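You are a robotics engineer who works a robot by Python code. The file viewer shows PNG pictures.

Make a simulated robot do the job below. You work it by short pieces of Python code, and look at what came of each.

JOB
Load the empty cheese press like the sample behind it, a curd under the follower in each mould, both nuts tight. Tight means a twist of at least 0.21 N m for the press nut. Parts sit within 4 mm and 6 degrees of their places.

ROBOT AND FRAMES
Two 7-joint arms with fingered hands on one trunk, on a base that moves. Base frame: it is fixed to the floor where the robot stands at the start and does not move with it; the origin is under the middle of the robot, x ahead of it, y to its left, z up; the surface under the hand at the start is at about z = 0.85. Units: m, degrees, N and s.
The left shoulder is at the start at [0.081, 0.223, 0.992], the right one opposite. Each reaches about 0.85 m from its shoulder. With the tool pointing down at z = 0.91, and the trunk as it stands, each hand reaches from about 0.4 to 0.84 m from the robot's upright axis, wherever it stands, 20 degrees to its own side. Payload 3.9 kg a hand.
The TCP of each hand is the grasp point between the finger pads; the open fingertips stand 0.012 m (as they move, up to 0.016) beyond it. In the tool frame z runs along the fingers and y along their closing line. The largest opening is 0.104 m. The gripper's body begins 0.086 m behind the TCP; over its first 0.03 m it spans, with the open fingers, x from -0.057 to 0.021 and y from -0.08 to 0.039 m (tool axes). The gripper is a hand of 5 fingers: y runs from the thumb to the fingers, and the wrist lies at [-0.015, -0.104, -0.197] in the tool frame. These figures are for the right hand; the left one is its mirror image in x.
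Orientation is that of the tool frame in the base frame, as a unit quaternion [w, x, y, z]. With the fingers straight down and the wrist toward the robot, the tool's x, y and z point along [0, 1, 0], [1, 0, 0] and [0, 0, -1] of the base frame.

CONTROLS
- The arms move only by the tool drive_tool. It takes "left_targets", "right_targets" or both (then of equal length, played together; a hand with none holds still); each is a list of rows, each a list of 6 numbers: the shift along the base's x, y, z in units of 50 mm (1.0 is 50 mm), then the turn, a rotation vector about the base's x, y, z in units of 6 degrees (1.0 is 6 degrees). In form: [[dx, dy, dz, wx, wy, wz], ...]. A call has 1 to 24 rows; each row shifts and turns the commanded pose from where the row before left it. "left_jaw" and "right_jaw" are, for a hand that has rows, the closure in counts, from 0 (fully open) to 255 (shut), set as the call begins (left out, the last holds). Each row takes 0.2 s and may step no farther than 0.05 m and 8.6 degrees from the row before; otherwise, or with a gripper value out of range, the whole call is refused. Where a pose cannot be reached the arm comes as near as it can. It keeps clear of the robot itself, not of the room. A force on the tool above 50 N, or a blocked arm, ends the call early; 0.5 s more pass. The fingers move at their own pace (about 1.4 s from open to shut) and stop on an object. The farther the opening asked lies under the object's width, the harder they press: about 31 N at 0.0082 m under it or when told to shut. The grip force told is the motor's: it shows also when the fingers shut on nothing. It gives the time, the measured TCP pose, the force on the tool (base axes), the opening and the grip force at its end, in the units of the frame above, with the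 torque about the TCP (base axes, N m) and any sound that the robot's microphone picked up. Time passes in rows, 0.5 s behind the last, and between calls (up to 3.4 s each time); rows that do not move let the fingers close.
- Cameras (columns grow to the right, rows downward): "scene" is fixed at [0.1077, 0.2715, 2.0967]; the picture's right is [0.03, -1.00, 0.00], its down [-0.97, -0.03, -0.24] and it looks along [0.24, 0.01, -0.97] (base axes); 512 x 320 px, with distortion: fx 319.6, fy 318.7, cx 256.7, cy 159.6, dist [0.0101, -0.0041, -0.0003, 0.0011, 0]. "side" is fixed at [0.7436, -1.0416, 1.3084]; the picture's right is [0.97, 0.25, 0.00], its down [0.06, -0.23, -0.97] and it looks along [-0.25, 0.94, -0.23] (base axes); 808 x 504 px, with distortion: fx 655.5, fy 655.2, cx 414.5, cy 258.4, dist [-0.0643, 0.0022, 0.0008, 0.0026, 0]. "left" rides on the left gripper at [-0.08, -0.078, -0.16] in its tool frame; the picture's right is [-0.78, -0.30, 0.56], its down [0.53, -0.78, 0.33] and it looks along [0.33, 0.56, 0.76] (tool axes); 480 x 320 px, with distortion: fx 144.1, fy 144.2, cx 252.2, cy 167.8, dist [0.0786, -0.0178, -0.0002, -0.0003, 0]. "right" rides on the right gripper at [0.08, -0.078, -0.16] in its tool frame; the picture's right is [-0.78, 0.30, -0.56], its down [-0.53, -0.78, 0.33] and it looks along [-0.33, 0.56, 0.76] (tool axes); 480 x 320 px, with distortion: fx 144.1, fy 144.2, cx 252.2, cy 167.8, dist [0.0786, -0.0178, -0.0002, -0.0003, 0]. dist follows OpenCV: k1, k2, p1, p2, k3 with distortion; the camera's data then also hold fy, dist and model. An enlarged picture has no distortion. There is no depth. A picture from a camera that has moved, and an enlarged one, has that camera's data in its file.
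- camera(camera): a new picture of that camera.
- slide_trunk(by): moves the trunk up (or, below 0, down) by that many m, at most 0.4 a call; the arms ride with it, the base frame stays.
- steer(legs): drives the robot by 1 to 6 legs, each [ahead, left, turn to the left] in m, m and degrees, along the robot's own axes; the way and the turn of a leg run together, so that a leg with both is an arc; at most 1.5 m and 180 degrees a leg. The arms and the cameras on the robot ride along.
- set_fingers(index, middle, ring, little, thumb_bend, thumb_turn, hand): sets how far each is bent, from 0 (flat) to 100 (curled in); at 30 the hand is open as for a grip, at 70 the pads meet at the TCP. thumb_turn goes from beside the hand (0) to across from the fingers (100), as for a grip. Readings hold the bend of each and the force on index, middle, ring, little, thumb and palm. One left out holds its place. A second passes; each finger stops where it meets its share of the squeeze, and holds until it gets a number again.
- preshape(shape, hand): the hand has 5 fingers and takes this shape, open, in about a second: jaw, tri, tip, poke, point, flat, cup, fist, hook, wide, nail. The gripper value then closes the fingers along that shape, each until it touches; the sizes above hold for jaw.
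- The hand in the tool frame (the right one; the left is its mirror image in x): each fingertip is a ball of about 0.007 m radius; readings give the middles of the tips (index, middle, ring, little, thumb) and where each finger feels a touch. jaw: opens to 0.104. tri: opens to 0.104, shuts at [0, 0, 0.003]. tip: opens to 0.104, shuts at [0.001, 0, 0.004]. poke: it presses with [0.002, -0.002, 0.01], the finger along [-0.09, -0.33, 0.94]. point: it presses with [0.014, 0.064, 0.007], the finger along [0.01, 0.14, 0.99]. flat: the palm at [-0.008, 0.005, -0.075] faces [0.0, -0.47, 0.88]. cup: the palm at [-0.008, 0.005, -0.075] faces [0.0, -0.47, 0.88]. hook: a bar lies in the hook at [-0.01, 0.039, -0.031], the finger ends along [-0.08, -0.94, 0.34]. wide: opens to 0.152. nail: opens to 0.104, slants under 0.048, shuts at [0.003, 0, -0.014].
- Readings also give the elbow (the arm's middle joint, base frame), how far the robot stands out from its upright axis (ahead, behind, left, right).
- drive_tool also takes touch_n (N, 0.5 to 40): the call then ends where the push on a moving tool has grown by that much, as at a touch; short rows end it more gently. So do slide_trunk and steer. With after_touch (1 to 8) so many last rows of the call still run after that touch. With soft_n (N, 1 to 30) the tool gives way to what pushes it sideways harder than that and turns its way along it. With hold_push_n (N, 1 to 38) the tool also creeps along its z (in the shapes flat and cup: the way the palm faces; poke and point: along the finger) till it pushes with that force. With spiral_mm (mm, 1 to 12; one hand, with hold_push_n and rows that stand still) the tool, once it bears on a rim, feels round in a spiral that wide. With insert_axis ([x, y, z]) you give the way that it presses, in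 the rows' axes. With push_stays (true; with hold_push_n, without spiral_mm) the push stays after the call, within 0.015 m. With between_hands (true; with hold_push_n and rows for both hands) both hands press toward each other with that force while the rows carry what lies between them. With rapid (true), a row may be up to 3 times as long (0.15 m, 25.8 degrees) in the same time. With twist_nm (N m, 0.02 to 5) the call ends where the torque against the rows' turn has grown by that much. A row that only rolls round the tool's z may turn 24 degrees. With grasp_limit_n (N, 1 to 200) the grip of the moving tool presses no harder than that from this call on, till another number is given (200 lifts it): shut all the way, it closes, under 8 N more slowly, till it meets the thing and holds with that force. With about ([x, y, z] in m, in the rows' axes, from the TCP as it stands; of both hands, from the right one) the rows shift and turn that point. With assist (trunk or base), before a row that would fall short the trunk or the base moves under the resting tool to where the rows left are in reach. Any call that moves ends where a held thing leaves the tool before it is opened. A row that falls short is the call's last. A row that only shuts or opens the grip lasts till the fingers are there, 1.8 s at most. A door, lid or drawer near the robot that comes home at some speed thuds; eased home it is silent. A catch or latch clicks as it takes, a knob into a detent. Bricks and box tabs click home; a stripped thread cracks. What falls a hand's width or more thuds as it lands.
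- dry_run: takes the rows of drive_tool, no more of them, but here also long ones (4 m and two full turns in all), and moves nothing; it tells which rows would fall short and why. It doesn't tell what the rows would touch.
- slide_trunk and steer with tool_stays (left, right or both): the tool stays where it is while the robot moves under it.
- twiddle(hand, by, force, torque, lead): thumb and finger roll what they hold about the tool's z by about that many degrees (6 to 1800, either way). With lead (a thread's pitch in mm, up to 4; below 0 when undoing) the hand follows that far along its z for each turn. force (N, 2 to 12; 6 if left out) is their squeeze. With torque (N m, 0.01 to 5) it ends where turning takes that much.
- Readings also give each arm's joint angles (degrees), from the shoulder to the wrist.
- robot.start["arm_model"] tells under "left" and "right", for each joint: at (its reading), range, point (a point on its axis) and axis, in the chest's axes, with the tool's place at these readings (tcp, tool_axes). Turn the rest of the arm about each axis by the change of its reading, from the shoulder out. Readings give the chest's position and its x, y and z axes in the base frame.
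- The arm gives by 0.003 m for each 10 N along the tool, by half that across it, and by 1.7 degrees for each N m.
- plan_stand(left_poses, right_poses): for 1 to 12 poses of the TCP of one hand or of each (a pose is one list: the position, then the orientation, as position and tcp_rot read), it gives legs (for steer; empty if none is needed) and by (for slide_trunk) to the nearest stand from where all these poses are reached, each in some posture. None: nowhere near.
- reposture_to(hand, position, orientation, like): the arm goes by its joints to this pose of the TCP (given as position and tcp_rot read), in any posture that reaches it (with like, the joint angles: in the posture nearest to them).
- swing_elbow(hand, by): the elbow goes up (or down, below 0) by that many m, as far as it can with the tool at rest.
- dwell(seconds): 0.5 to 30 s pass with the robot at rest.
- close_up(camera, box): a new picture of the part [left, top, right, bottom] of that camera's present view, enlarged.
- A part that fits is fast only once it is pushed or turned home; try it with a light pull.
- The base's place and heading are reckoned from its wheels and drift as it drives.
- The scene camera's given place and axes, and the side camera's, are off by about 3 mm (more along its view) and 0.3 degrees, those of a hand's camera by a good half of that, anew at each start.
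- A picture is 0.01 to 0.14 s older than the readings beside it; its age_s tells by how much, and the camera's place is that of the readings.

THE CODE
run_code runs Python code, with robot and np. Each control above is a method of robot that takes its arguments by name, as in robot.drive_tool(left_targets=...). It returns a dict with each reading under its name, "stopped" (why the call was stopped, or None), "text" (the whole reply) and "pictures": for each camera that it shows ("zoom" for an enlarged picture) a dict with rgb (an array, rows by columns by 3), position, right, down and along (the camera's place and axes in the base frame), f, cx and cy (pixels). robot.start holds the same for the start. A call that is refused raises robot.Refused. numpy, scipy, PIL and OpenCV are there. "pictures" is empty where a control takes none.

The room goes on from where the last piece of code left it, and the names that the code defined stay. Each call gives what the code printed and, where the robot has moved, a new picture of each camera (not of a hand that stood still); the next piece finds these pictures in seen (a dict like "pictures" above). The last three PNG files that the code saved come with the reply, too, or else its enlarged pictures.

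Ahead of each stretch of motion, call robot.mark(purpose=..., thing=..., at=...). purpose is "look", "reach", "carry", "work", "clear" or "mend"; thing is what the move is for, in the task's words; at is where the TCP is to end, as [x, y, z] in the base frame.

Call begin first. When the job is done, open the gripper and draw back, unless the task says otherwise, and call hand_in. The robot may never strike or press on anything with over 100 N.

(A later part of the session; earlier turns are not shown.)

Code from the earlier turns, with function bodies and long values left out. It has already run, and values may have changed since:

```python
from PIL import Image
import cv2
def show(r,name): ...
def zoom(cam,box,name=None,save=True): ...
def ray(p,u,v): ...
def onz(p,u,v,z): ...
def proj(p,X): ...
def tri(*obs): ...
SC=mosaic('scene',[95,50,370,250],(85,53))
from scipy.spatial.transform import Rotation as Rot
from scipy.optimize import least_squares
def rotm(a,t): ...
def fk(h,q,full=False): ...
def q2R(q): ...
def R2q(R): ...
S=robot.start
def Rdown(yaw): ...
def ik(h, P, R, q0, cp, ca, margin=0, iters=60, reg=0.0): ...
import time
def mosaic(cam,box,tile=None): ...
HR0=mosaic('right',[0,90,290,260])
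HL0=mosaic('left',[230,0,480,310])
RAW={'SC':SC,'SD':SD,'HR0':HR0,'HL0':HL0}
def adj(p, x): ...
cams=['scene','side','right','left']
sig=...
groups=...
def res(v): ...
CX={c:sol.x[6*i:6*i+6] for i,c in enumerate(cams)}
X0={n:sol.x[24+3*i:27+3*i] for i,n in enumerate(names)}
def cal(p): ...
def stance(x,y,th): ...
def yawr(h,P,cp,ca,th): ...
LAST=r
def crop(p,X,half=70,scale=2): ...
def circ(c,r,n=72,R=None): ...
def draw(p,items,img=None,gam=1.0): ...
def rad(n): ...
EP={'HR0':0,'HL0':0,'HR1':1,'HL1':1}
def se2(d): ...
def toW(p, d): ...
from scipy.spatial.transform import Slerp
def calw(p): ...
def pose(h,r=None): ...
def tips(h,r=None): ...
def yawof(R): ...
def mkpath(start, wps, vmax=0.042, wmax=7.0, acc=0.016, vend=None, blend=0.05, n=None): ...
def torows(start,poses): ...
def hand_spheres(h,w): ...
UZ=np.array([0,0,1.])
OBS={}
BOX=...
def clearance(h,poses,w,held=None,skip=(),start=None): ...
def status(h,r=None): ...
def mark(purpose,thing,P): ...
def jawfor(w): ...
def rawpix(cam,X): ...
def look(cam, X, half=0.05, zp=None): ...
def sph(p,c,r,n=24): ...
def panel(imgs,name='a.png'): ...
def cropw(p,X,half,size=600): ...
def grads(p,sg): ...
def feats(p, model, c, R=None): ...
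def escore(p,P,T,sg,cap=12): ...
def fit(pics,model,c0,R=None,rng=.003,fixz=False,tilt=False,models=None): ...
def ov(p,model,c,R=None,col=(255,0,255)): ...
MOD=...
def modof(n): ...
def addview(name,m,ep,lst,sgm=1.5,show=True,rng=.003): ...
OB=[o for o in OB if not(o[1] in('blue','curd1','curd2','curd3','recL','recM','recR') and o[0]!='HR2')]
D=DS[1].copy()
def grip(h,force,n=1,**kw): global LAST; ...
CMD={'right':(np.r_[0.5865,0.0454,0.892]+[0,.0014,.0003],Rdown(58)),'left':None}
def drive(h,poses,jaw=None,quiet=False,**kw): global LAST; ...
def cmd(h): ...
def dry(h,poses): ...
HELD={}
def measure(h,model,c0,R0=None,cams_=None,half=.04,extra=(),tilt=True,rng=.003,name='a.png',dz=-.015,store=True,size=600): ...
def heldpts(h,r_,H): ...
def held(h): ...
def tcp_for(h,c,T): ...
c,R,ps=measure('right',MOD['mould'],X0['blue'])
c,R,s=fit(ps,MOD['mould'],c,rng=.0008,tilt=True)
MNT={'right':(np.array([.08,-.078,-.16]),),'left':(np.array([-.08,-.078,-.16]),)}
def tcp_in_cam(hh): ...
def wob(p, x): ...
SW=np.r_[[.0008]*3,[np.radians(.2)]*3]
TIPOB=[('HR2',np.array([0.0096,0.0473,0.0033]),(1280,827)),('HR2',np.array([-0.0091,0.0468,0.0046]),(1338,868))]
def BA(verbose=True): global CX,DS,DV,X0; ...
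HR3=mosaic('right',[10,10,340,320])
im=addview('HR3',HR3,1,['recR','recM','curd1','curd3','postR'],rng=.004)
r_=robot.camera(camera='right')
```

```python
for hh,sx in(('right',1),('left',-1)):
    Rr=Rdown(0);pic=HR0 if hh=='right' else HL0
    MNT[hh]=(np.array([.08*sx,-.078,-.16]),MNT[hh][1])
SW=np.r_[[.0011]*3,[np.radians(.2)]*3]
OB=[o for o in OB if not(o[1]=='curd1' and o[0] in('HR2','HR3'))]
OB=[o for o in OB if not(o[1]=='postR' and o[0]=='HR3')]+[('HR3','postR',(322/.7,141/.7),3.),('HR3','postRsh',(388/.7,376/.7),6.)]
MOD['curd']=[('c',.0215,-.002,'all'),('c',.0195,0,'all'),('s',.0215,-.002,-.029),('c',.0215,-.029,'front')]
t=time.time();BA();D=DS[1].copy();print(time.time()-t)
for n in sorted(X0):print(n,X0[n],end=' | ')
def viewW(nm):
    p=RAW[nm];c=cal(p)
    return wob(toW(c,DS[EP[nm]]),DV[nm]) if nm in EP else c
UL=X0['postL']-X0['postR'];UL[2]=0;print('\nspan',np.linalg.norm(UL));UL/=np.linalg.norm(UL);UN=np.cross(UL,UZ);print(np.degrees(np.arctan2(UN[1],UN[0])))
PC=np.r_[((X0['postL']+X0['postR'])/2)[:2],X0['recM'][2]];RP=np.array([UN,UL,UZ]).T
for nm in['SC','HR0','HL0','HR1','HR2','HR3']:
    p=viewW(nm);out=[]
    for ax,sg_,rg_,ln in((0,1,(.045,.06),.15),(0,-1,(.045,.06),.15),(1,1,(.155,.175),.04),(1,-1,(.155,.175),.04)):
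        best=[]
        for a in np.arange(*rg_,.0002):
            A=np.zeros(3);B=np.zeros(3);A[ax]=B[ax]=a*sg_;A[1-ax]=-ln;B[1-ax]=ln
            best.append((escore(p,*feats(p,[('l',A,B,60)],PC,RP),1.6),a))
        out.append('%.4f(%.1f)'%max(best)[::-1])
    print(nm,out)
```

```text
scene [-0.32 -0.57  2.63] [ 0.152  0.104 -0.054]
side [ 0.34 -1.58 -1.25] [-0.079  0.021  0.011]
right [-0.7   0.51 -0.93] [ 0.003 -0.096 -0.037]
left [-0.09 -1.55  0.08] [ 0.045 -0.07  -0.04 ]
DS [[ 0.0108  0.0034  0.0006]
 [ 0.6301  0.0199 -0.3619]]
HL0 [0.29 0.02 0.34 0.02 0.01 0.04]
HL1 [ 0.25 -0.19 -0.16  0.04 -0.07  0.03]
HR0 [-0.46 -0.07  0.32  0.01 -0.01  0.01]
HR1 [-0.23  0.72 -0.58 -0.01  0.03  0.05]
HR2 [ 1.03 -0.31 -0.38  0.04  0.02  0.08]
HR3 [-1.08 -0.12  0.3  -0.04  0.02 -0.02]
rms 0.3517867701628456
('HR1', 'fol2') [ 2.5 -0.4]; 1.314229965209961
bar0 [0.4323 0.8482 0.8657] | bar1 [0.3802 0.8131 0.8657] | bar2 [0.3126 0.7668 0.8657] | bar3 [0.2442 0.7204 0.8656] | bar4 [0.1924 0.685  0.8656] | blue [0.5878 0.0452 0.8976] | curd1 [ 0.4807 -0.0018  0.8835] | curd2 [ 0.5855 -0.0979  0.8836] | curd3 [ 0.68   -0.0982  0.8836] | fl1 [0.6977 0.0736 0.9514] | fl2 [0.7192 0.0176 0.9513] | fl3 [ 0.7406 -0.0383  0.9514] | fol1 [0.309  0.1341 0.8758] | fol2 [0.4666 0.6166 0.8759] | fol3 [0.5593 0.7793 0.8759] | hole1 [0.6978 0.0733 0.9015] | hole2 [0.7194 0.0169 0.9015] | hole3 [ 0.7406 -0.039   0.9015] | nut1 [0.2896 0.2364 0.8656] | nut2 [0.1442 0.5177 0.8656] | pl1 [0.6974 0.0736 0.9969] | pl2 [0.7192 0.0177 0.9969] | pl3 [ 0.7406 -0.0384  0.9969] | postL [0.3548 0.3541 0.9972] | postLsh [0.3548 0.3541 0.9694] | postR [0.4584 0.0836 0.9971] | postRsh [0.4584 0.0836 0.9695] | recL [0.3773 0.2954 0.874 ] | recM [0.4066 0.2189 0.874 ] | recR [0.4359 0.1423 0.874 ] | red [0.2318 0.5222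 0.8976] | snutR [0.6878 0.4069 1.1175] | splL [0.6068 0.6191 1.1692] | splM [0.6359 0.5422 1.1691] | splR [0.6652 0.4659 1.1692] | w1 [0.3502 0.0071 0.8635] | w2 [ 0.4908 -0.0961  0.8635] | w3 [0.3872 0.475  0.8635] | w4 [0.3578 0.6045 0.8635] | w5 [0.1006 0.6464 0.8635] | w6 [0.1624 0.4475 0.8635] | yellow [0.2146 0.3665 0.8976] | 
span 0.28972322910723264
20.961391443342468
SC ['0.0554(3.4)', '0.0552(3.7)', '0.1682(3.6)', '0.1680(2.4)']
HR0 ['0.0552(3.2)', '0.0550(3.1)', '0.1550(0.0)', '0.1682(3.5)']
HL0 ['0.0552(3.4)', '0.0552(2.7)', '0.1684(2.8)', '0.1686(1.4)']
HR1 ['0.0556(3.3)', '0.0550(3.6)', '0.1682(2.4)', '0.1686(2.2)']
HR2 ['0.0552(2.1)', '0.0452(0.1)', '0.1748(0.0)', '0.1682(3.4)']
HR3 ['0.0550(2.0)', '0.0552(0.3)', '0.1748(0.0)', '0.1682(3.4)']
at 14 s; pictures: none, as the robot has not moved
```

```python
c0=cal(SC)
X0['fol3']=onz(c0,239,427,0.8759);X0['bar3']=onz(c0,274,901,.8657);X0['bar4']=onz(c0,320,985,.8657)
ZT=0.8525;BOX['table']=(X0['recM'],1,2,ZT)
a_,b_=.0552,.1682
STAT={'plate':([('l',[a_,-.16,0],[a_,.16,0],50),('l',[-a_,-.16,0],[-a_,.16,0],50),('l',[-.047,b_,0],[.047,b_,0],24),('l',[-.047,-b_,0],[.047,-b_,0],24)],PC,RP)}
for n in['postL','postR','recL','recM','recR','red','yellow','curd1','curd2','curd3','fol1','fol2','fol3','nut1','nut2','w1','w2','w3','w4','w5','w6','pl1','pl2','pl3']:STAT[n]=(modof(n),X0[n].copy(),np.eye(3))
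def occluded(p,P,extra=None):
    o=p['position'];d=P-o;L=np.linalg.norm(d,axis=1);d=d/L[:,None];occ=np.zeros(len(P),bool)
    for hh in('left','right'):
        Pt,T=cmd(hh);tp=LAST[hh+'_fingertips'];sp=hand_spheres(hh,(tp[0][1]-tp[4][1])/2)
        if hh==p['cam']:sp=sp[:-1]
        c=Pt+sp[:,:3]@T.T;rr=sp[:,3]+.004
        if hh in HELD and hh in HSZ:
            c=np.vstack([c,Pt+T@(HELD[hh][0]-HELD[hh][1][:,2]*HSZ[hh][1]/2)]);rr=np.r_[rr,np.hypot(HSZ[hh][0],HSZ[hh][1]/2)+.002]
        t=(c-o)@d.T;dist=np.sqrt(np.maximum(((c-o)**2).sum(1)[:,None]-t**2,0))
        occ|=((dist<rr[:,None])&(t>0)&(t<L[None,:])).any(0)
    return occ
HSZ={}
def profile(p,P,T,W,sg):
    u=proj(p,P);t=proj(p,P+T*1e-4)-u;t/=np.linalg.norm(t,axis=1)[:,None]+1e-12;n=np.c_[-t[:,1],t[:,0]];gx,gy=grads(p,sg)
    s=np.arange(-W,W+.01,.25);mx=(u[:,0:1]+n[:,0:1]*s).astype(np.float32);my=(u[:,1:2]+n[:,1:2]*s).astype(np.float32)
    a=cv2.remap(gx,mx,my,cv2.INTER_LINEAR);b=cv2.remap(gy,mx,my,cv2.INTER_LINEAR)
    gn=np.linalg.norm(a*n[:,0:1,None]+b*n[:,1:2,None],axis=2);gt=np.linalg.norm(a*t[:,0:1,None]+b*t[:,1:2,None],axis=2)
    g=np.maximum(gn-gt,0);sc=np.log1p(g/2)*np.exp(-.5*(s/(W*1.1))**2);i=sc.argmax(1)
    j=np.clip(i[:,None]+np.arange(-6,7),0,len(s)-1);i=j[np.arange(len(i)),g[np.arange(len(i))[:,None],j].argmax(1)]
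    gi=g[np.arange(len(i)),i];ok=(i>0)&(i<len(s)-1)&(gi>1.2)
    return u+n*s[i][:,None],n,np.where(ok,np.minimum(gi/5,1),0)
def inimg(p,P):
    z=(P-p['position'])@p['along'];u=proj(p,P);H,W=p['rgb'].shape[:2]
    ok=(z>.02)&(u[:,0]>8)&(u[:,0]<W-8)&(u[:,1]>8)&(u[:,1]<H-8)
    if 'mask' not in p or p['mask'].shape!=(H,W):p['mask']=cv2.erode((p['rgb'].max(2)>0).astype(np.uint8),np.ones((15,15),np.uint8))
    ok[ok]=p['mask'][u[ok,1].astype(int),u[ok,0].astype(int)]>0;return ok
def register(p,skip=(),show=None,rng=.004,maxd=.4):
    Ps=[];Ts=[];Ns=[]
    for n,(m,c,R) in STAT.items():
        if n in skip:continue
        P,T=feats(p,m,c,R);ok=inimg(p,P)&~occluded(p,P)&(np.linalg.norm(P-p['position'],axis=1)<maxd)
        if ok.sum()>8:Ps.append(P[ok]);Ts.append(T[ok]);Ns+=[n]*ok.sum()
    P=np.vstack(Ps);T=np.vstack(Ts);Ns=np.array(Ns);grads(p,3.);grads(p,1.6)
    g=np.arange(-rng,rng+1e-6,.001)
    x=np.array(max((escore(p,P-np.array([a,b,c]),T,3.),a,b,c) for a in g for b in g for c in g[np.abs(g)<.0031])[1:]+(0,0,0))
    for W in(7,5,4,3,3):
        q=wob(p,x);uv,n,w=profile(q,P,T,W,1.6);z=(P-q['position'])@q['along'];sgm=np.hypot(1.,.00015*p['f']/z)
        o=least_squares(lambda y:np.r_[((proj(wob(p,y),P)-uv)*n).sum(1)*w/sgm,y/np.r_[[.002]*3,[.004]*3]*2],x,loss='cauchy',x_scale=.001);x=o.x
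    q=wob(p,x);e=((proj(q,P)-uv)*n).sum(1);good=(w>0)&(np.abs(e)<2*sgm)
    A=np.array([q['right'],q['down'],q['along']]).T;hh=p['cam'];Rt=A@MNT[hh][1].T
    print('reg',(x*([1000]*3+[57.3]*3)).round(2),'inl %d/%d'%(good.sum(),len(P)),{n_:round(float(good[Ns==n_].mean()),1) for n_ in dict.fromkeys(Ns.tolist())})
    # true TCP implied, against the commanded one
    Ac=A@Rot.from_rotvec(CX[hh][3:]).as_matrix().T;Rt=Ac@MNT[hh][1].T;Pt=q['position']-Ac@CX[hh][:3]-Rt@MNT[hh][0];q['tcp']=(Pt,Rt)
    print('  tcp-cmd mm',((Pt-cmd(hh)[0])*1000).round(1),np.degrees(Rot.from_matrix(Rt@cmd(hh)[1].T).as_rotvec()).round(2),' read-cmd',((pose(hh)[0]-cmd(hh)[0])*1000).round(1),np.degrees(Rot.from_matrix(pose(hh)[1]@cmd(hh)[1].T).as_rotvec()).round(2))
    if show:
        im=draw(q,[(P[good],(0,255,0)),(P[~good],(255,0,0))]);Image.fromarray(cv2.resize(im,None,fx=.6,fy=.6,interpolation=cv2.INTER_AREA)).save(show)
    return q
def handview(h,skip=(),show=None,**kw):
    m=mosaic(h,[20,20,340,310] if h=='right' else [165,20,480,310]);c=calw(m);c['raw']=m
    return register(c,skip,show,**kw)
def refine(pics,model,c,R,tilt=True,fixz=False,prior=None):
    c=np.array(c,float)
    for W in(5,4,3,3):
        dat=[]
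        for p in pics:
            P,T=feats(p,model,c,R);ok=inimg(p,P);P=P[ok];T=T[ok]
            if len(P)==0:continue
            uv,n,w=profile(p,P,T,W,1.6);dat.append((p,P-c,uv,n,w))
        def f(y):
            Q=Rot.from_rotvec(np.r_[y[3:5],y[5]]).as_matrix()
            return np.concatenate([((proj(p,c+y[:3]+P@Q.T)-uv)*n).sum(1)*w for p,P,uv,n,w in dat]+[y/np.array([.003,.003,1e-5 if fixz else .003,.03 if tilt else 1e-5,.03 if tilt else 1e-5,.03])])
        y=least_squares(f,np.zeros(6),loss='cauchy',x_scale=[.001]*3+[.02]*3).x;c=c+y[:3];R=Rot.from_rotvec(y[3:]).as_matrix()@R
    return c,R
def measure(h,model,c0,R0=None,cams_=('side',),half=.04,extra=(),tilt=True,rng=.003,name='a.png',dz=-.015,store=True,size=700,skip=(),hv=None,fixz=False,show=None):
    c0=np.array(c0,float);ctr=c0+[0,0,dz]
    ps=([hv or handview(h,skip,show)] if h else [])+[look(c,ctr,half*1.15) for c in cams_]
    c,R,s=fit(ps,model,c0,R0,tilt=False,rng=rng,fixz=fixz);c,R=refine(ps,model,c,R,tilt,fixz)
    print('fit',c,'d mm',((c-c0)*1000).round(1),'axis deg',np.degrees(R[:2,2]).round(1),'scores',[round(float(escore(p,*feats(p,model,c,R),1.6)),2) for p in ps])
    if h:
        P,T=cmd(h);print('  in tool',(T.T@(c-P)*1000).round(1))
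        if store:HELD[h]=(T.T@(c-P),T.T@R)
    ims=[]
    for p in ps:
        q=cropw(p,ctr,half,size);ims.append(draw(q,[ov(q,model,c,R)]+[ov(q,m,x,col=(0,255,255)) for m,x in extra],gam=.7))
    panel(ims,name);return c,R,ps
def held(h):
    P,T=cmd(h);return P+T@HELD[h][0],T@HELD[h][1]
HSZ['right']=(.027,.045)
t=time.time();c,R,ps=measure('right',MOD['mould'],[.5855,.0425,.8976],show='b.png');print(time.time()-t)
```

```text
reg [-1.18 -0.18  0.44 -0.05 -0.03 -0.07] inl 547/623 {'plate': 1.0, 'postR': 0.9, 'recM': 0.9, 'recR': 0.8, 'curd1': 0.8, 'curd2': 0.8, 'curd3': 0.9}
  tcp-cmd mm [ 0.2 -3.8  1.8] [ 0.38  0.21 -0.13]  read-cmd [-0.9 -1.5  0.5] [ 0.33 -0.09 -0.16]
fit [0.5849 0.0417 0.8981] d mm [-0.6 -0.8  0.5] axis deg [-0.1  0.3] scores [1.57, 1.52]
  in tool [-1.4 -5.2 -5.8]
17.40517783164978
at 14 s; pictures: b.png, a.png
```

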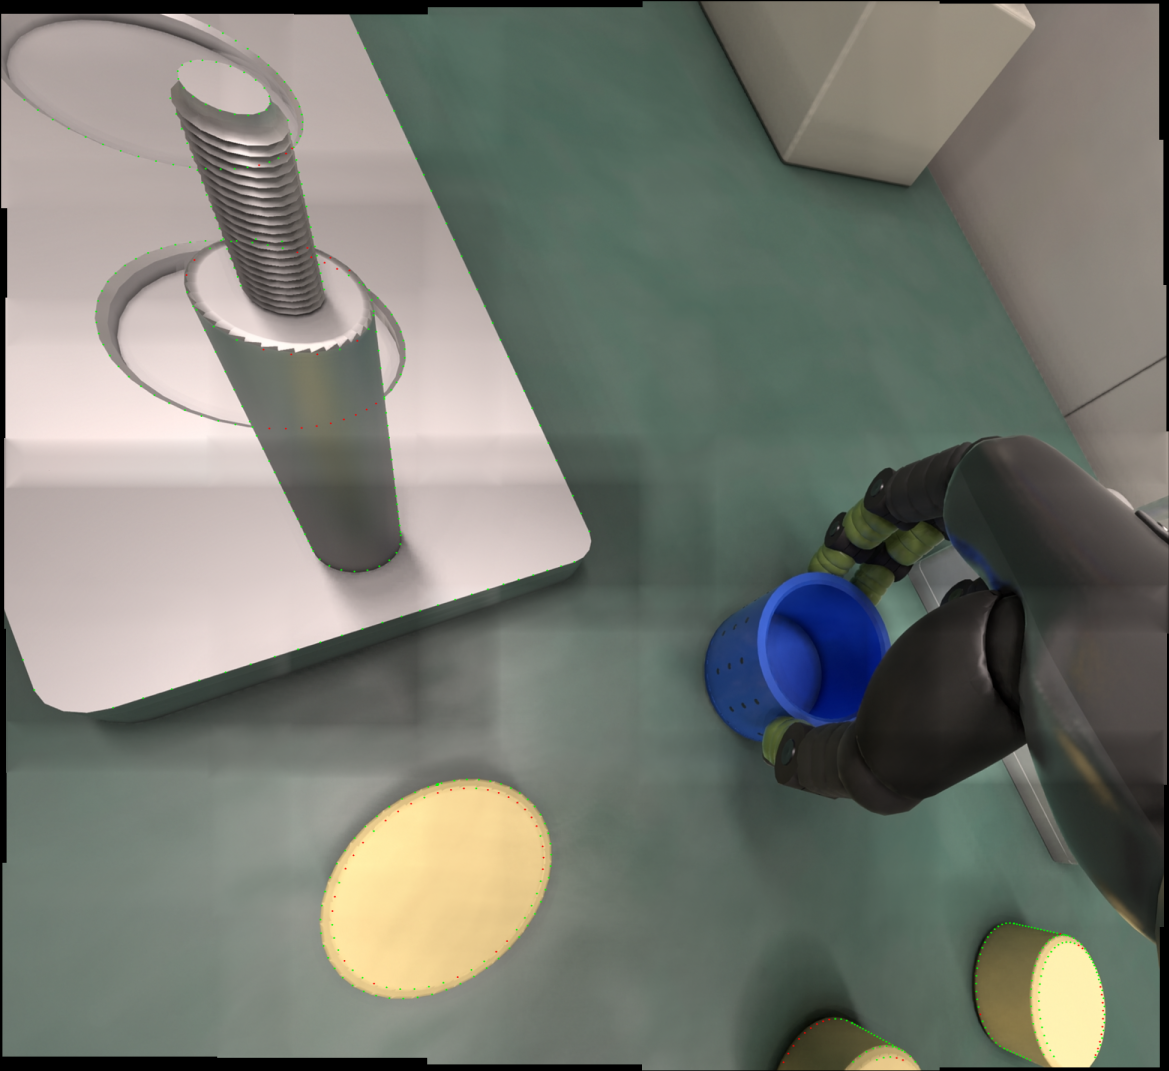

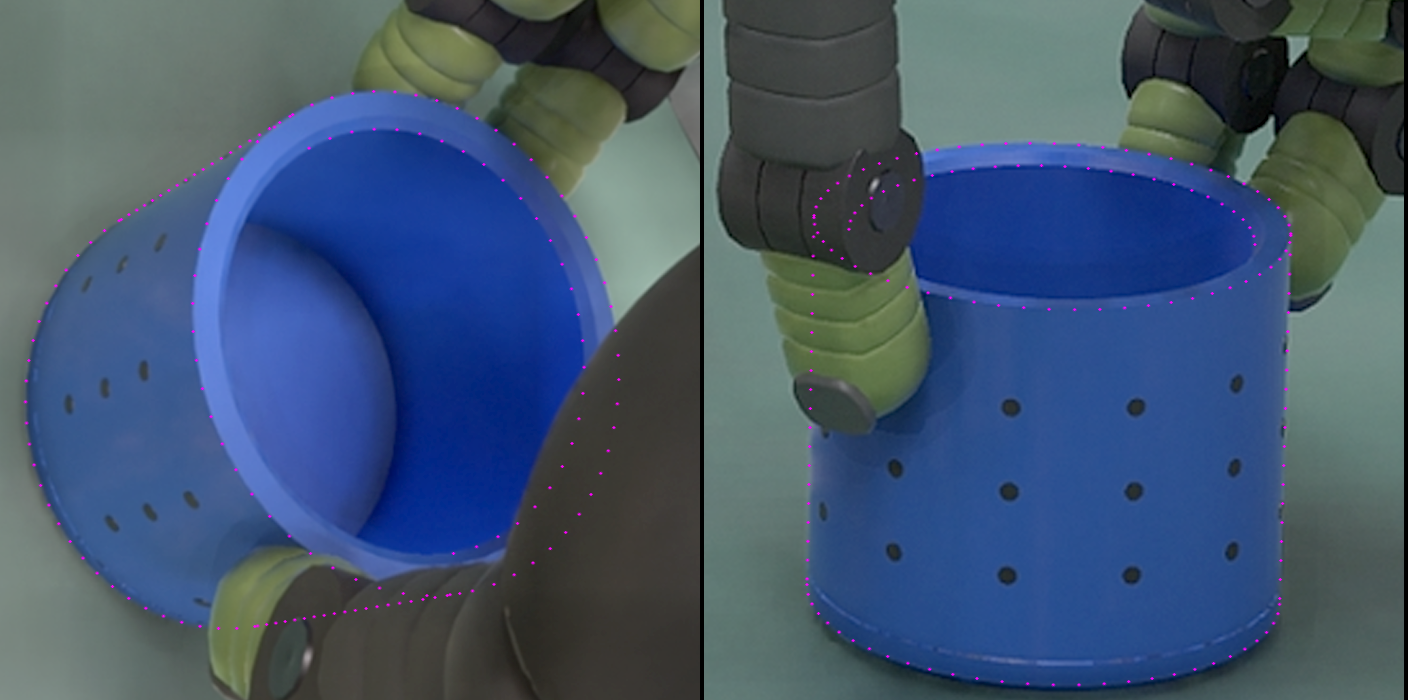

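```python
def adjcmd(h,dp,dr=(0,0,0)):
    o=held(h) if h in HELD else None;P,T=cmd(h);CMD[h]=(P+np.array(dp)*1e-3,Rot.from_rotvec(np.radians(dr)).as_matrix()@T)
    if o is not None:P,T=cmd(h);HELD[h]=(T.T@(o[0]-P),T.T@o[1])
adjcmd('right',(0,-3,1.5),(.3,.05,-.1))
del OBS['blue']
T=Rdown(61);tg=tcp_for('right',X0['recR']+[0,0,.045+.006],T)
P=cmd('right')[0];mid=X0['recR']+0.05*UN+0.008*UL
pp=mkpath(cmd('right'),[(np.r_[P[:2],.95],None),(np.r_[mid[:2],.96],T),(tg+[0,0,.02],T),(tg,T)],blend=.04,vmax=.03)
print(clearance('right',pp,.034,heldpts('right',.027,.045),skip=('table',)))
mark('carry','blue mould into the right recess',tg-[0,0,.012])
drive('right',pp)
c,R,ps=measure('right',MOD['mould'],*held('right'),extra=[(MOD['rec'],X0['recR'])],dz=-.028,half=.045)
print('bottom - recess mm',((c-R[:,2]*.045-X0['recR'])*1000).round(1))
```

```text
[('base', (0.0057, 10, 71)), ('postR', (0.0193, 8, 3)), ('postRsh', (0.021, 10, 3)), ('fl1', (0.0488, 0, 16))]
right t 16.8 stop None P [0.4344 0.1456 0.921 ] yaw 60.9 z [-0.004 -0.001 -1.   ] F [0.5, -0.7, -0.2] T [0.03, -0.01, -0.02] w 0.0454 g 10.0 [5.1, 5.4, 0.0, 0.0, 10.1, 0.0]
  q [83.6, 38.6, -92.8, 109.8, 58.7, -54.4, 39.9] elbow [0.3891, -0.2569, 1.1533] tips [[0.0087, 0.028, 0.0039], [-0.0093, 0.0282, 0.0037], [0.0001, -0.0345, 0.0037]]
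   right_touch: [[0.0064, 0.0228, 0.0038], [-0.0067, 0.0229, 0.0044], -, -, [0.0007, -0.0294, 0.0029]]
   right joints allow a turn about the tool's z of: [140.0, -190.0]
  err mm [-3.   1.2  0.2]
reg [-0.26 -1.11  0.05 -0.09  0.22  0.04] inl 653/698 {'plate': 1.0, 'postL': 0.9, 'postR': 0.8, 'recL': 1.0, 'recM': 1.0, 'yellow': 1.0, 'curd1': 0.8, 'fol1': 1.0, 'nut1': 1.0}
  tcp-cmd mm [-0.3  0.3  1.2] [-0.16  0.5   0.04]  read-cmd [-3.   1.2  0.2] [-0.05  0.25 -0.07]
fit [0.4353 0.1428 0.9259] d mm [-0.7  0.6  0.9] axis deg [-0.3  1.1] scores [1.72, 1.34]
  in tool [ 1.1 -2.4 -5.1]
bottom - recess mm [-0.4 -0.3  6.9]
at 17 s; pictures: scene, right, side, a.png
```

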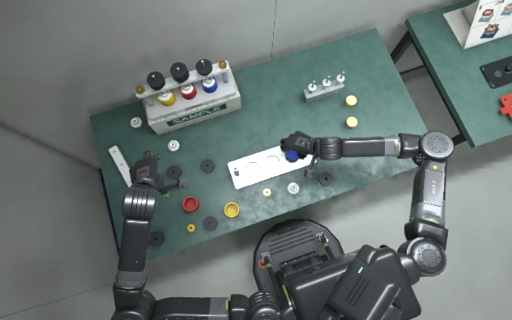

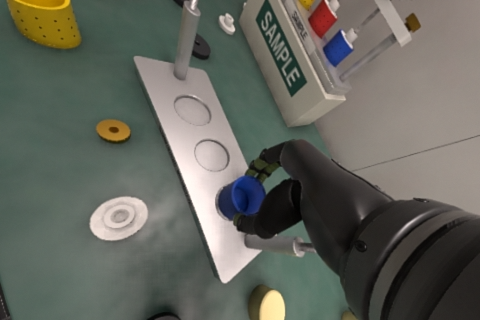

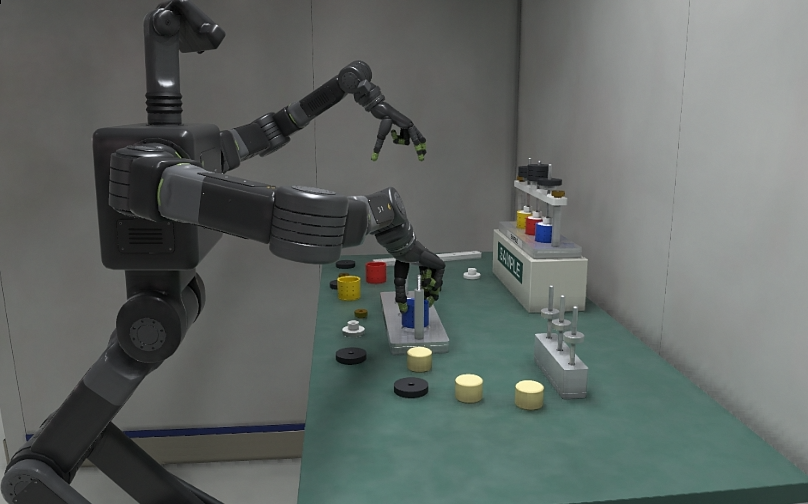

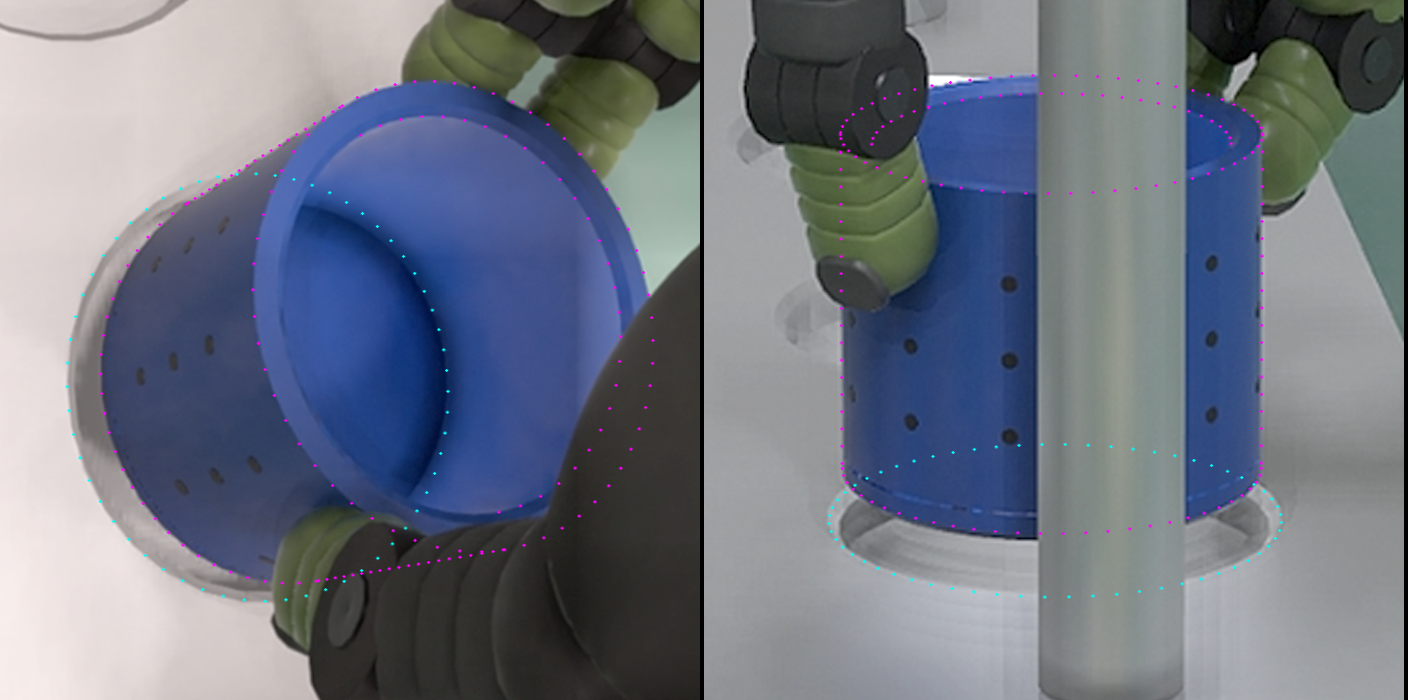

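```python
def drive(h,poses,jaw=None,quiet=False,**kw):
    global LAST
    st=cmd(h);rows=torows(st,poses);a={h+'_targets':rows}
    if jaw is not None:a[h+'_jaw']=int(jaw)
    LAST=robot.drive_tool(**a,**kw);CMD[h]=poses[-1]
    if LAST['stopped'] or 'hold_push_n' in kw or 'soft_n' in kw:
        P=pose(h)[0];dense=np.vstack([np.linspace(a_[0],b_[0],20) for a_,b_ in zip([st]+poses[:-1],poses)]);i=np.linalg.norm(dense-P,axis=1).argmin()
        CMD[h]=(dense[i],poses[i//20][1]) if np.linalg.norm(dense[i]-P)<.0035 and LAST['stopped'] else (P,poses[i//20][1])
    if not quiet or LAST['stopped']:
        status(h);print('  err mm',((pose(h)[0]-poses[-1][0])*1000).round(1))
    return LAST
def lin(h,P,step=.004,R=None,hold=0):
    p0,r0=cmd(h);R=r0 if R is None else R;n=max(1,int(np.ceil(np.linalg.norm(P-p0)/step)));sl=Slerp([0,1],Rot.from_matrix([r0,R]))
    return [(p0+(P-p0)*(i+1)/n,sl((i+1)/n).as_matrix()) for i in range(n)]+[(np.array(P),R)]*hold
P,T=cmd('right')
drive('right',lin('right',P+[.0004,.0003,-.0145],.004),touch_n=4)
c,R,ps=measure('right',MOD['mould'],*held('right'),extra=[(MOD['rec'],X0['recR'])],dz=-.028,half=.045)
print('bottom - recess mm',((c-R[:,2]*.045-X0['recR'])*1000).round(1))
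```

```text
right t 18.5 stop stopped in row 4 (right hand): the force on the tool changed by as much as was asked; the commanded pose now lies on the row's line, as far along as the tool got P [0.4357 0.1468 0.9088] yaw 61.0 z [-0.002 -0.001 -1.   ] F [0.2, 0.6, 1.4] T [0.04, 0.0, -0.01] w 0.0454 g 10.3 [5.1, 5.2, 0.0, 0.1, 10.1, 0.0]
  q [82.1, 38.3, -93.2, 109.1, 57.0, -53.4, 40.0] elbow [0.389, -0.2585, 1.142] tips [[0.0092, 0.0263, 0.0036], [-0.0093, 0.0282, 0.0037], [0.0001, -0.0345, 0.0037]]
   right_touch: [[0.0072, 0.0223, 0.0039], [-0.0072, 0.0231, 0.0045], -, -, [-0.0005, -0.0285, 0.0029]]
   right joints allow a turn about the tool's z of: [140.0, -190.0]
   stopped in row 4 (right hand): the force on the tool changed by as much as was asked; the commanded pose now lies on the row's line, as far along as the tool got
  err mm [-2.1  2.1  2.5]
reg [ 0.69  0.24  0.08 -0.    0.17  0.01] inl 634/685 {'plate': 0.9, 'postL': 0.9, 'postR': 0.9, 'recL': 1.0, 'recM': 1.0, 'yellow': 1.0, 'curd1': 0.8, 'fol1': 0.9, 'nut1': 1.0, 'w3': 0.7}
  tcp-cmd mm [-0.1  0.9  0.9] [-0.03  0.46  0.07]  read-cmd [-2.   2.1  0. ] [-0.08  0.14  0.04]
fit [0.4357 0.1433 0.9139] d mm [0.1 0.2 0. ] axis deg [0.2 0.3] scores [1.77, 1.02]
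  in tool [ 1.1 -2.2 -5.2]
bottom - recess mm [-0.4  0.7 -5.1]
at 19 s; pictures: scene, right, side, a.png
```

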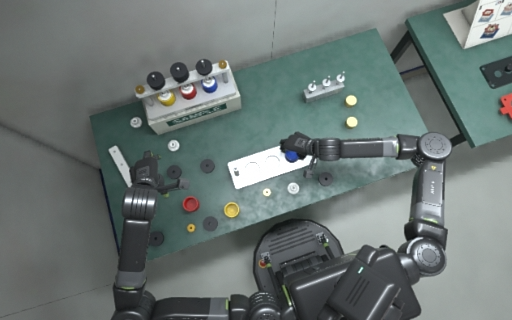

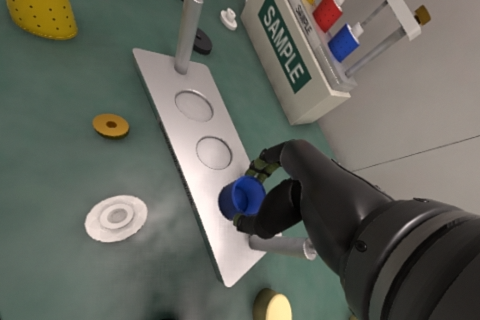

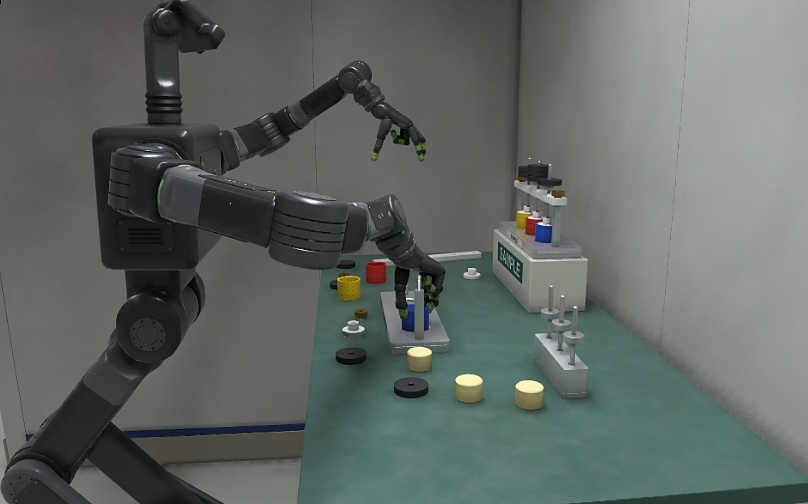

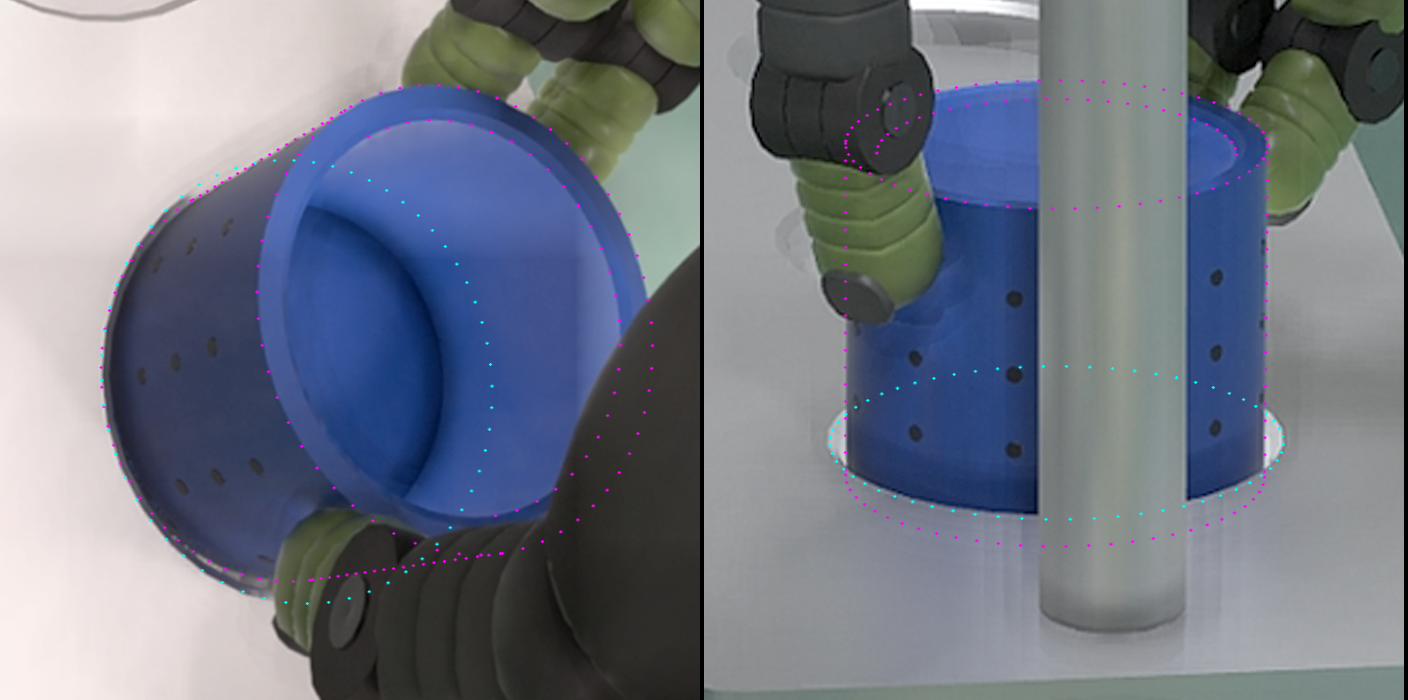

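```python
def jawfor(w):return int(np.clip(255*(1-w/.1055),0,255))
def placed(n,model,c,r_,h):
    STAT[n]=(model,np.array(c),np.eye(3));OBS[n]=(c[0],c[1],r_,c[2]);HELD.pop(h,None);HSZ.pop(h,None)
def taken(n):STAT.pop(n,None);OBS.pop(n,None)
MODIN=[('c',.027,0,'all'),('c',.023,-.0013,'back'),('s',.027,0,-.038)]
X0['mB']=c.copy();placed('blue',MODIN,c,.027,'right');del STAT['recR']
for n in OBS:
    if n in X0 and n!='blue':OBS[n]=(X0[n][0],X0[n][1],OBS[n][2],X0[n][2])
adjcmd('right',(0,.5,.8),(-.05,.3,0))
YO={'right':-.0024,'left':-.002}
def gp(h,c,z,T):return np.r_[(np.asarray(c)-T[:,1]*YO[h])[:2],z]
h='right';P,T0=cmd(h);T=Rdown(50);tg=gp(h,X0['curd1'],.8817,T)
pp=[(P,T0)]+mkpath((P,T0),[(np.r_[P[:2],1.05],T0),(np.r_[tg[:2],1.05],T),(tg,T)],blend=.06)
print(clearance(h,pp,.04,skip=('blue','curd1')));dry(h,pp)
```

```text
[('postR', (0.0117, 0, 22)), ('table', (0.0152, 13, 0)), ('postRsh', (0.019, 0, 3)), ('base', (0.0243, 0, 9))]
dry 15 every row is in reach
at 19 s; pictures: scene, side
```

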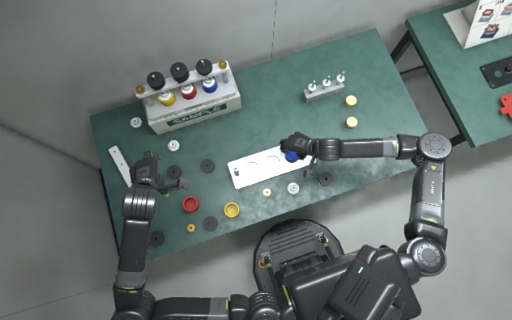

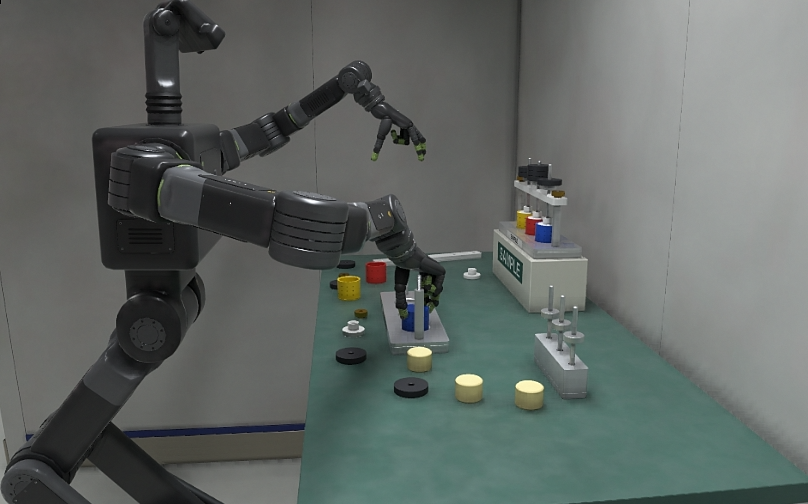

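```python
def release(h,w,thing,n=1):
    mark('clear',thing,cmd(h)[0]);drive(h,[cmd(h)]*n,jaw=jawfor(w),quiet=True);print('opened',LAST[h+'_grip_width'],LAST[h+'_finger forces'],LAST[h+'_contact_force'],[l for l in LAST['text'].split('\n') if 'sound' in l or 'hear' in l])
release('right',.065,'blue mould')
mark('reach','curd for the blue mould',tg)
drive('right',pp[1:])
grip('right',6)
taken('curd1');HSZ['right']=(.0215,.03)
c,R,ps=measure('right',MOD['curd'],X0['curd1'],half=.035)
```

```text
opened 0.0639 [0.0, 0.0, 0.0, 0.0, 0.0, 0.0] [0.1, -0.8, 0.6] []
right t 23.2 stop None P [0.479  0.0009 0.8797] yaw 50.2 z [ 0.003 -0.003 -1.   ] F [0.7, 0.5, -0.7] T [-0.03, 0.02, -0.05] w 0.0639 g 0.0 [0.0, 0.0, 0.0, 0.1, 0.0, 0.0]
  q [77.1, 61.0, -93.4, 114.8, 54.9, -46.5, 36.4] elbow [0.3344, -0.3754, 1.1426] tips [[0.0091, 0.0387, 0.0041], [-0.0098, 0.0392, 0.004], [-0.0002, -0.0405, 0.003]]
   right joints allow a turn about the tool's z of: [140.0, -190.0]
  err mm [-3.2  0.9 -2. ]
right t 24.7 stop None P [0.4796 0.0001 0.879 ] yaw 50.2 z [ 0.004 -0.006 -1.   ] F [-0.3, -0.1, 0.7] T [0.01, 0.02, 0.01] w 0.0364 g 3.9 [1.5, 1.3, 0.1, 0.0, 2.8, 0.0]
  q [77.1, 61.0, -93.4, 114.8, 55.0, -46.6, 36.4] elbow [0.3344, -0.3754, 1.1426] tips [[0.0088, 0.0237, 0.004], [-0.0093, 0.025, 0.0038], [0.0003, -0.0295, 0.0021]]
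   left_mean force: [-0.11, -0.13, 0.17]
   right_mean force: [0.29, 0.14, 0.08]
   right_touch: [[0.0076, 0.0179, 0.0035], [-0.0057, 0.0191, 0.0043], -, -, [0.0001, -0.0229, 0.003]]
   right joints allow a turn about the tool's z of: [140.0, -190.0]
reg [ 0.43 -1.04  1.62 -0.1   0.06 -0.01] inl 606/773 {'plate': 0.9, 'postR': 0.8, 'recM': 0.8, 'curd2': 0.9, 'fol1': 0.9, 'w1': 0.9, 'w2': 0.8, 'pl1': 0.9, 'blue': 0.4}
  tcp-cmd mm [-1.2 -0.5 -0.9] [-0.36  0.05  0.26]  read-cmd [-2.6  0.1 -2.7] [-0.33 -0.25  0.23]
fit [ 0.4796 -0.0024  0.8835] d mm [-1.1 -0.6  0. ] axis deg [-0.  -0.2] scores [1.63, 1.55]
  in tool [ 0.4 -3.5 -1.8]
at 25 s; pictures: scene, right, side, a.png
```

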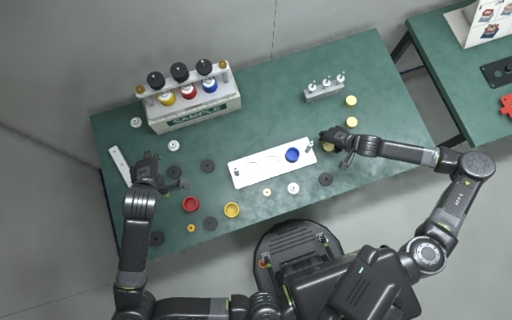

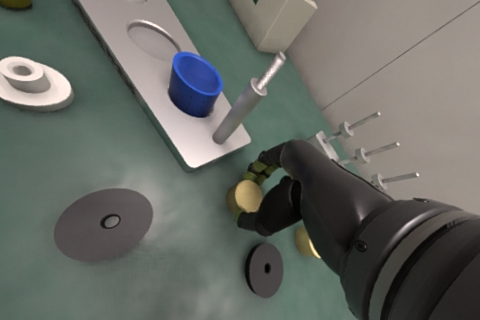

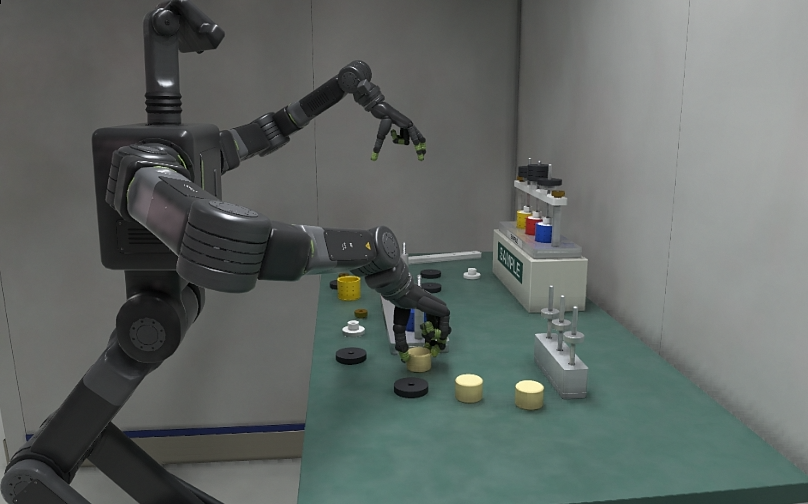

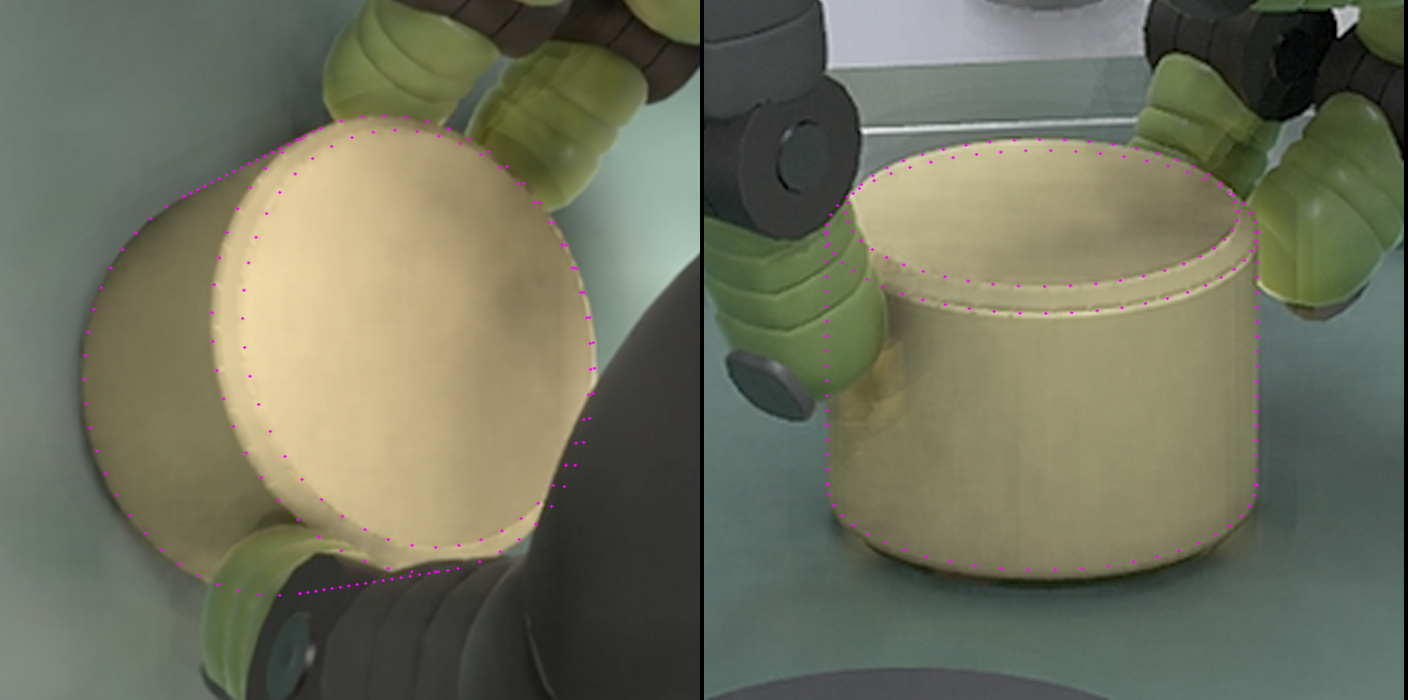

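```python
def relocate(n,model,views,cams_=('scene','side'),fixz=False,name='b.png',half=.035,c0=None,dz=-.01,rng=.002,tilt=False):
    c0=STAT[n][1] if c0 is None else np.array(c0,float);ps=list(views)+[look(c,c0+[0,0,dz],half*1.15) for c in cams_]
    c,R,s=fit(ps,model,c0,rng=rng,fixz=fixz);c,R=refine(ps,model,c,R,tilt,fixz)
    print(n,'at',c,'d mm',((c-c0)*1000).round(1),'axis',np.degrees(R[:2,2]).round(1),[round(float(escore(p,*feats(p,model,c,R),1.6)),2) for p in ps])
    if name:panel([draw(q,[ov(q,model,c,R)],gam=.7) for q in [cropw(p,c+[0,0,dz],half,500) for p in ps]],name)
    STAT[n]=(model,c,np.eye(3))
    if n in OBS:OBS[n]=(c[0],c[1],OBS[n][2],c[2])
    return c
X0['mB']=relocate('blue',MODIN,ps[:1]);print('vs recess',(X0['mB']-X0['recR'])*1000)
def arc(h,tg,T,top,blend=.06,start=None,**kw):
    P,T0=start or cmd(h);return mkpath((P,T0),[(np.r_[P[:2],max(top,P[2]+.002)],T0),(np.r_[tg[:2],top],T),(tg,T)],blend=blend,**kw)
h='right';T=Rdown(58);tg=tcp_for(h,X0['mB']+[0,0,.0315+.004],T)
pp=arc(h,tg,T,1.06);print(clearance(h,pp,.028,heldpts(h,.0215,.0315),skip=('table',)))
```

```text
blue at [0.4353 0.143  0.9131] d mm [-0.4 -0.2 -0.8] axis [-0.  0.] [2.41, 2.6, 0.3]
vs recess [-0.6225  0.7664 39.0564]
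[('blue', (0.0039, 11, 79)), ('postR', (0.0244, 11, 18)), ('postRsh', (0.0301, 11, 17)), ('base', (0.043, 11, 79))]
at 25 s; pictures: b.png
```

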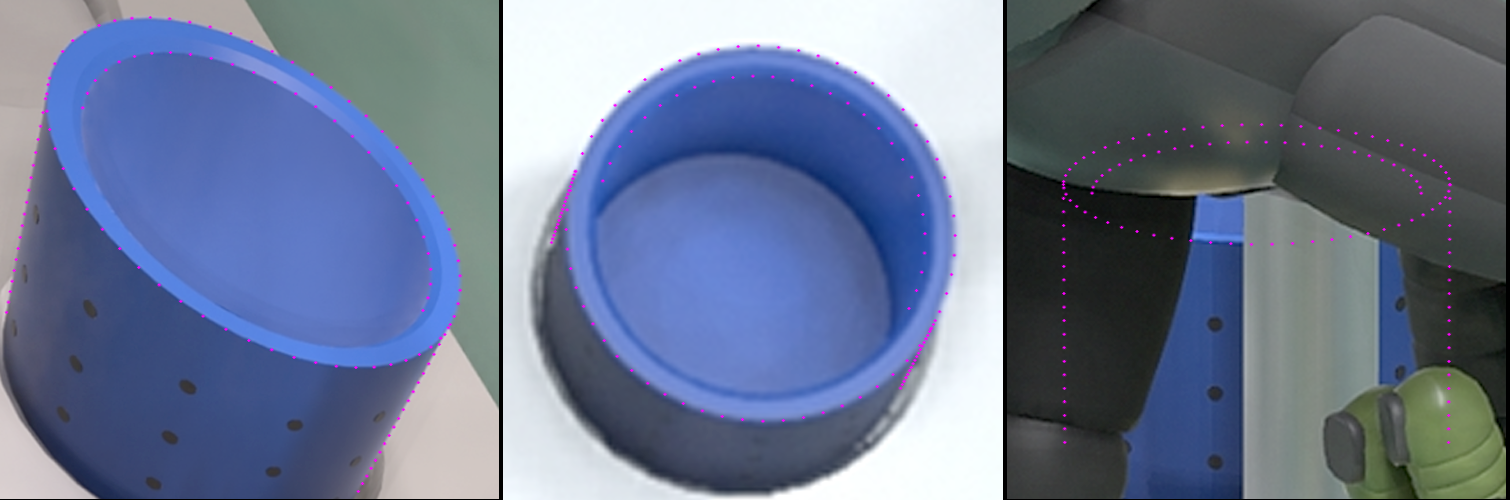

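```python
mark('carry','curd into the blue mould',tg-[0,0,.019]);drive(h,pp)
c,R,ps=measure(h,MOD['curd'],*held(h),extra=[(MODIN,X0['mB'])],dz=-.03,half=.04)
print('bottom - rim mm',((c-R[:,2]*.0315-X0['mB'])*1000).round(1))
```

```text
right t 27.8 stop None P [0.4354 0.146  0.9447] yaw 57.8 z [ 0.004  0.001 -1.   ] F [-0.2, 0.2, -1.0] T [-0.02, -0.01, 0.02] w 0.0348 g 5.6 [2.7, 3.4, 0.0, 0.0, 5.8, 0.1]
  q [86.4, 38.5, -91.8, 111.7, 59.2, -58.1, 44.2] elbow [0.3937, -0.2565, 1.1632] tips [[0.0086, 0.0232, 0.0037], [-0.0089, 0.0239, 0.0039], [-0.0004, -0.0279, 0.0039]]
   right_touch: [[0.0069, 0.0179, 0.0045], [-0.0059, 0.0189, 0.0046], -, -, [-0.0005, -0.023, 0.003]]
   right joints allow a turn about the tool's z of: [140.0, -190.0]
  err mm [-2.2  0.2 -2.1]
reg [ 0.03 -0.53 -0.39  0.01  0.1   0.04] inl 702/760 {'plate': 0.9, 'postL': 0.8, 'postR': 0.8, 'recL': 1.0, 'recM': 1.0, 'yellow': 1.0, 'fol1': 0.9, 'nut1': 1.0, 'w1': 0.8, 'blue': 0.9}
  tcp-cmd mm [-0.8 -0.  -1.3] [ 0.03  0.12 -0.01]  read-cmd [-2.2  0.2 -2.1] [ 0.05 -0.25 -0.16]
fit [0.4363 0.1438 0.9481] d mm [ 1.   0.8 -0.4] axis deg [ 1.7 -0.8] scores [1.59, 1.11]
  in tool [ 0.  -2.3 -1.4]
bottom - rim mm [0.1 1.2 3.6]
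at 28 s; pictures: scene, right, side, a.png
```

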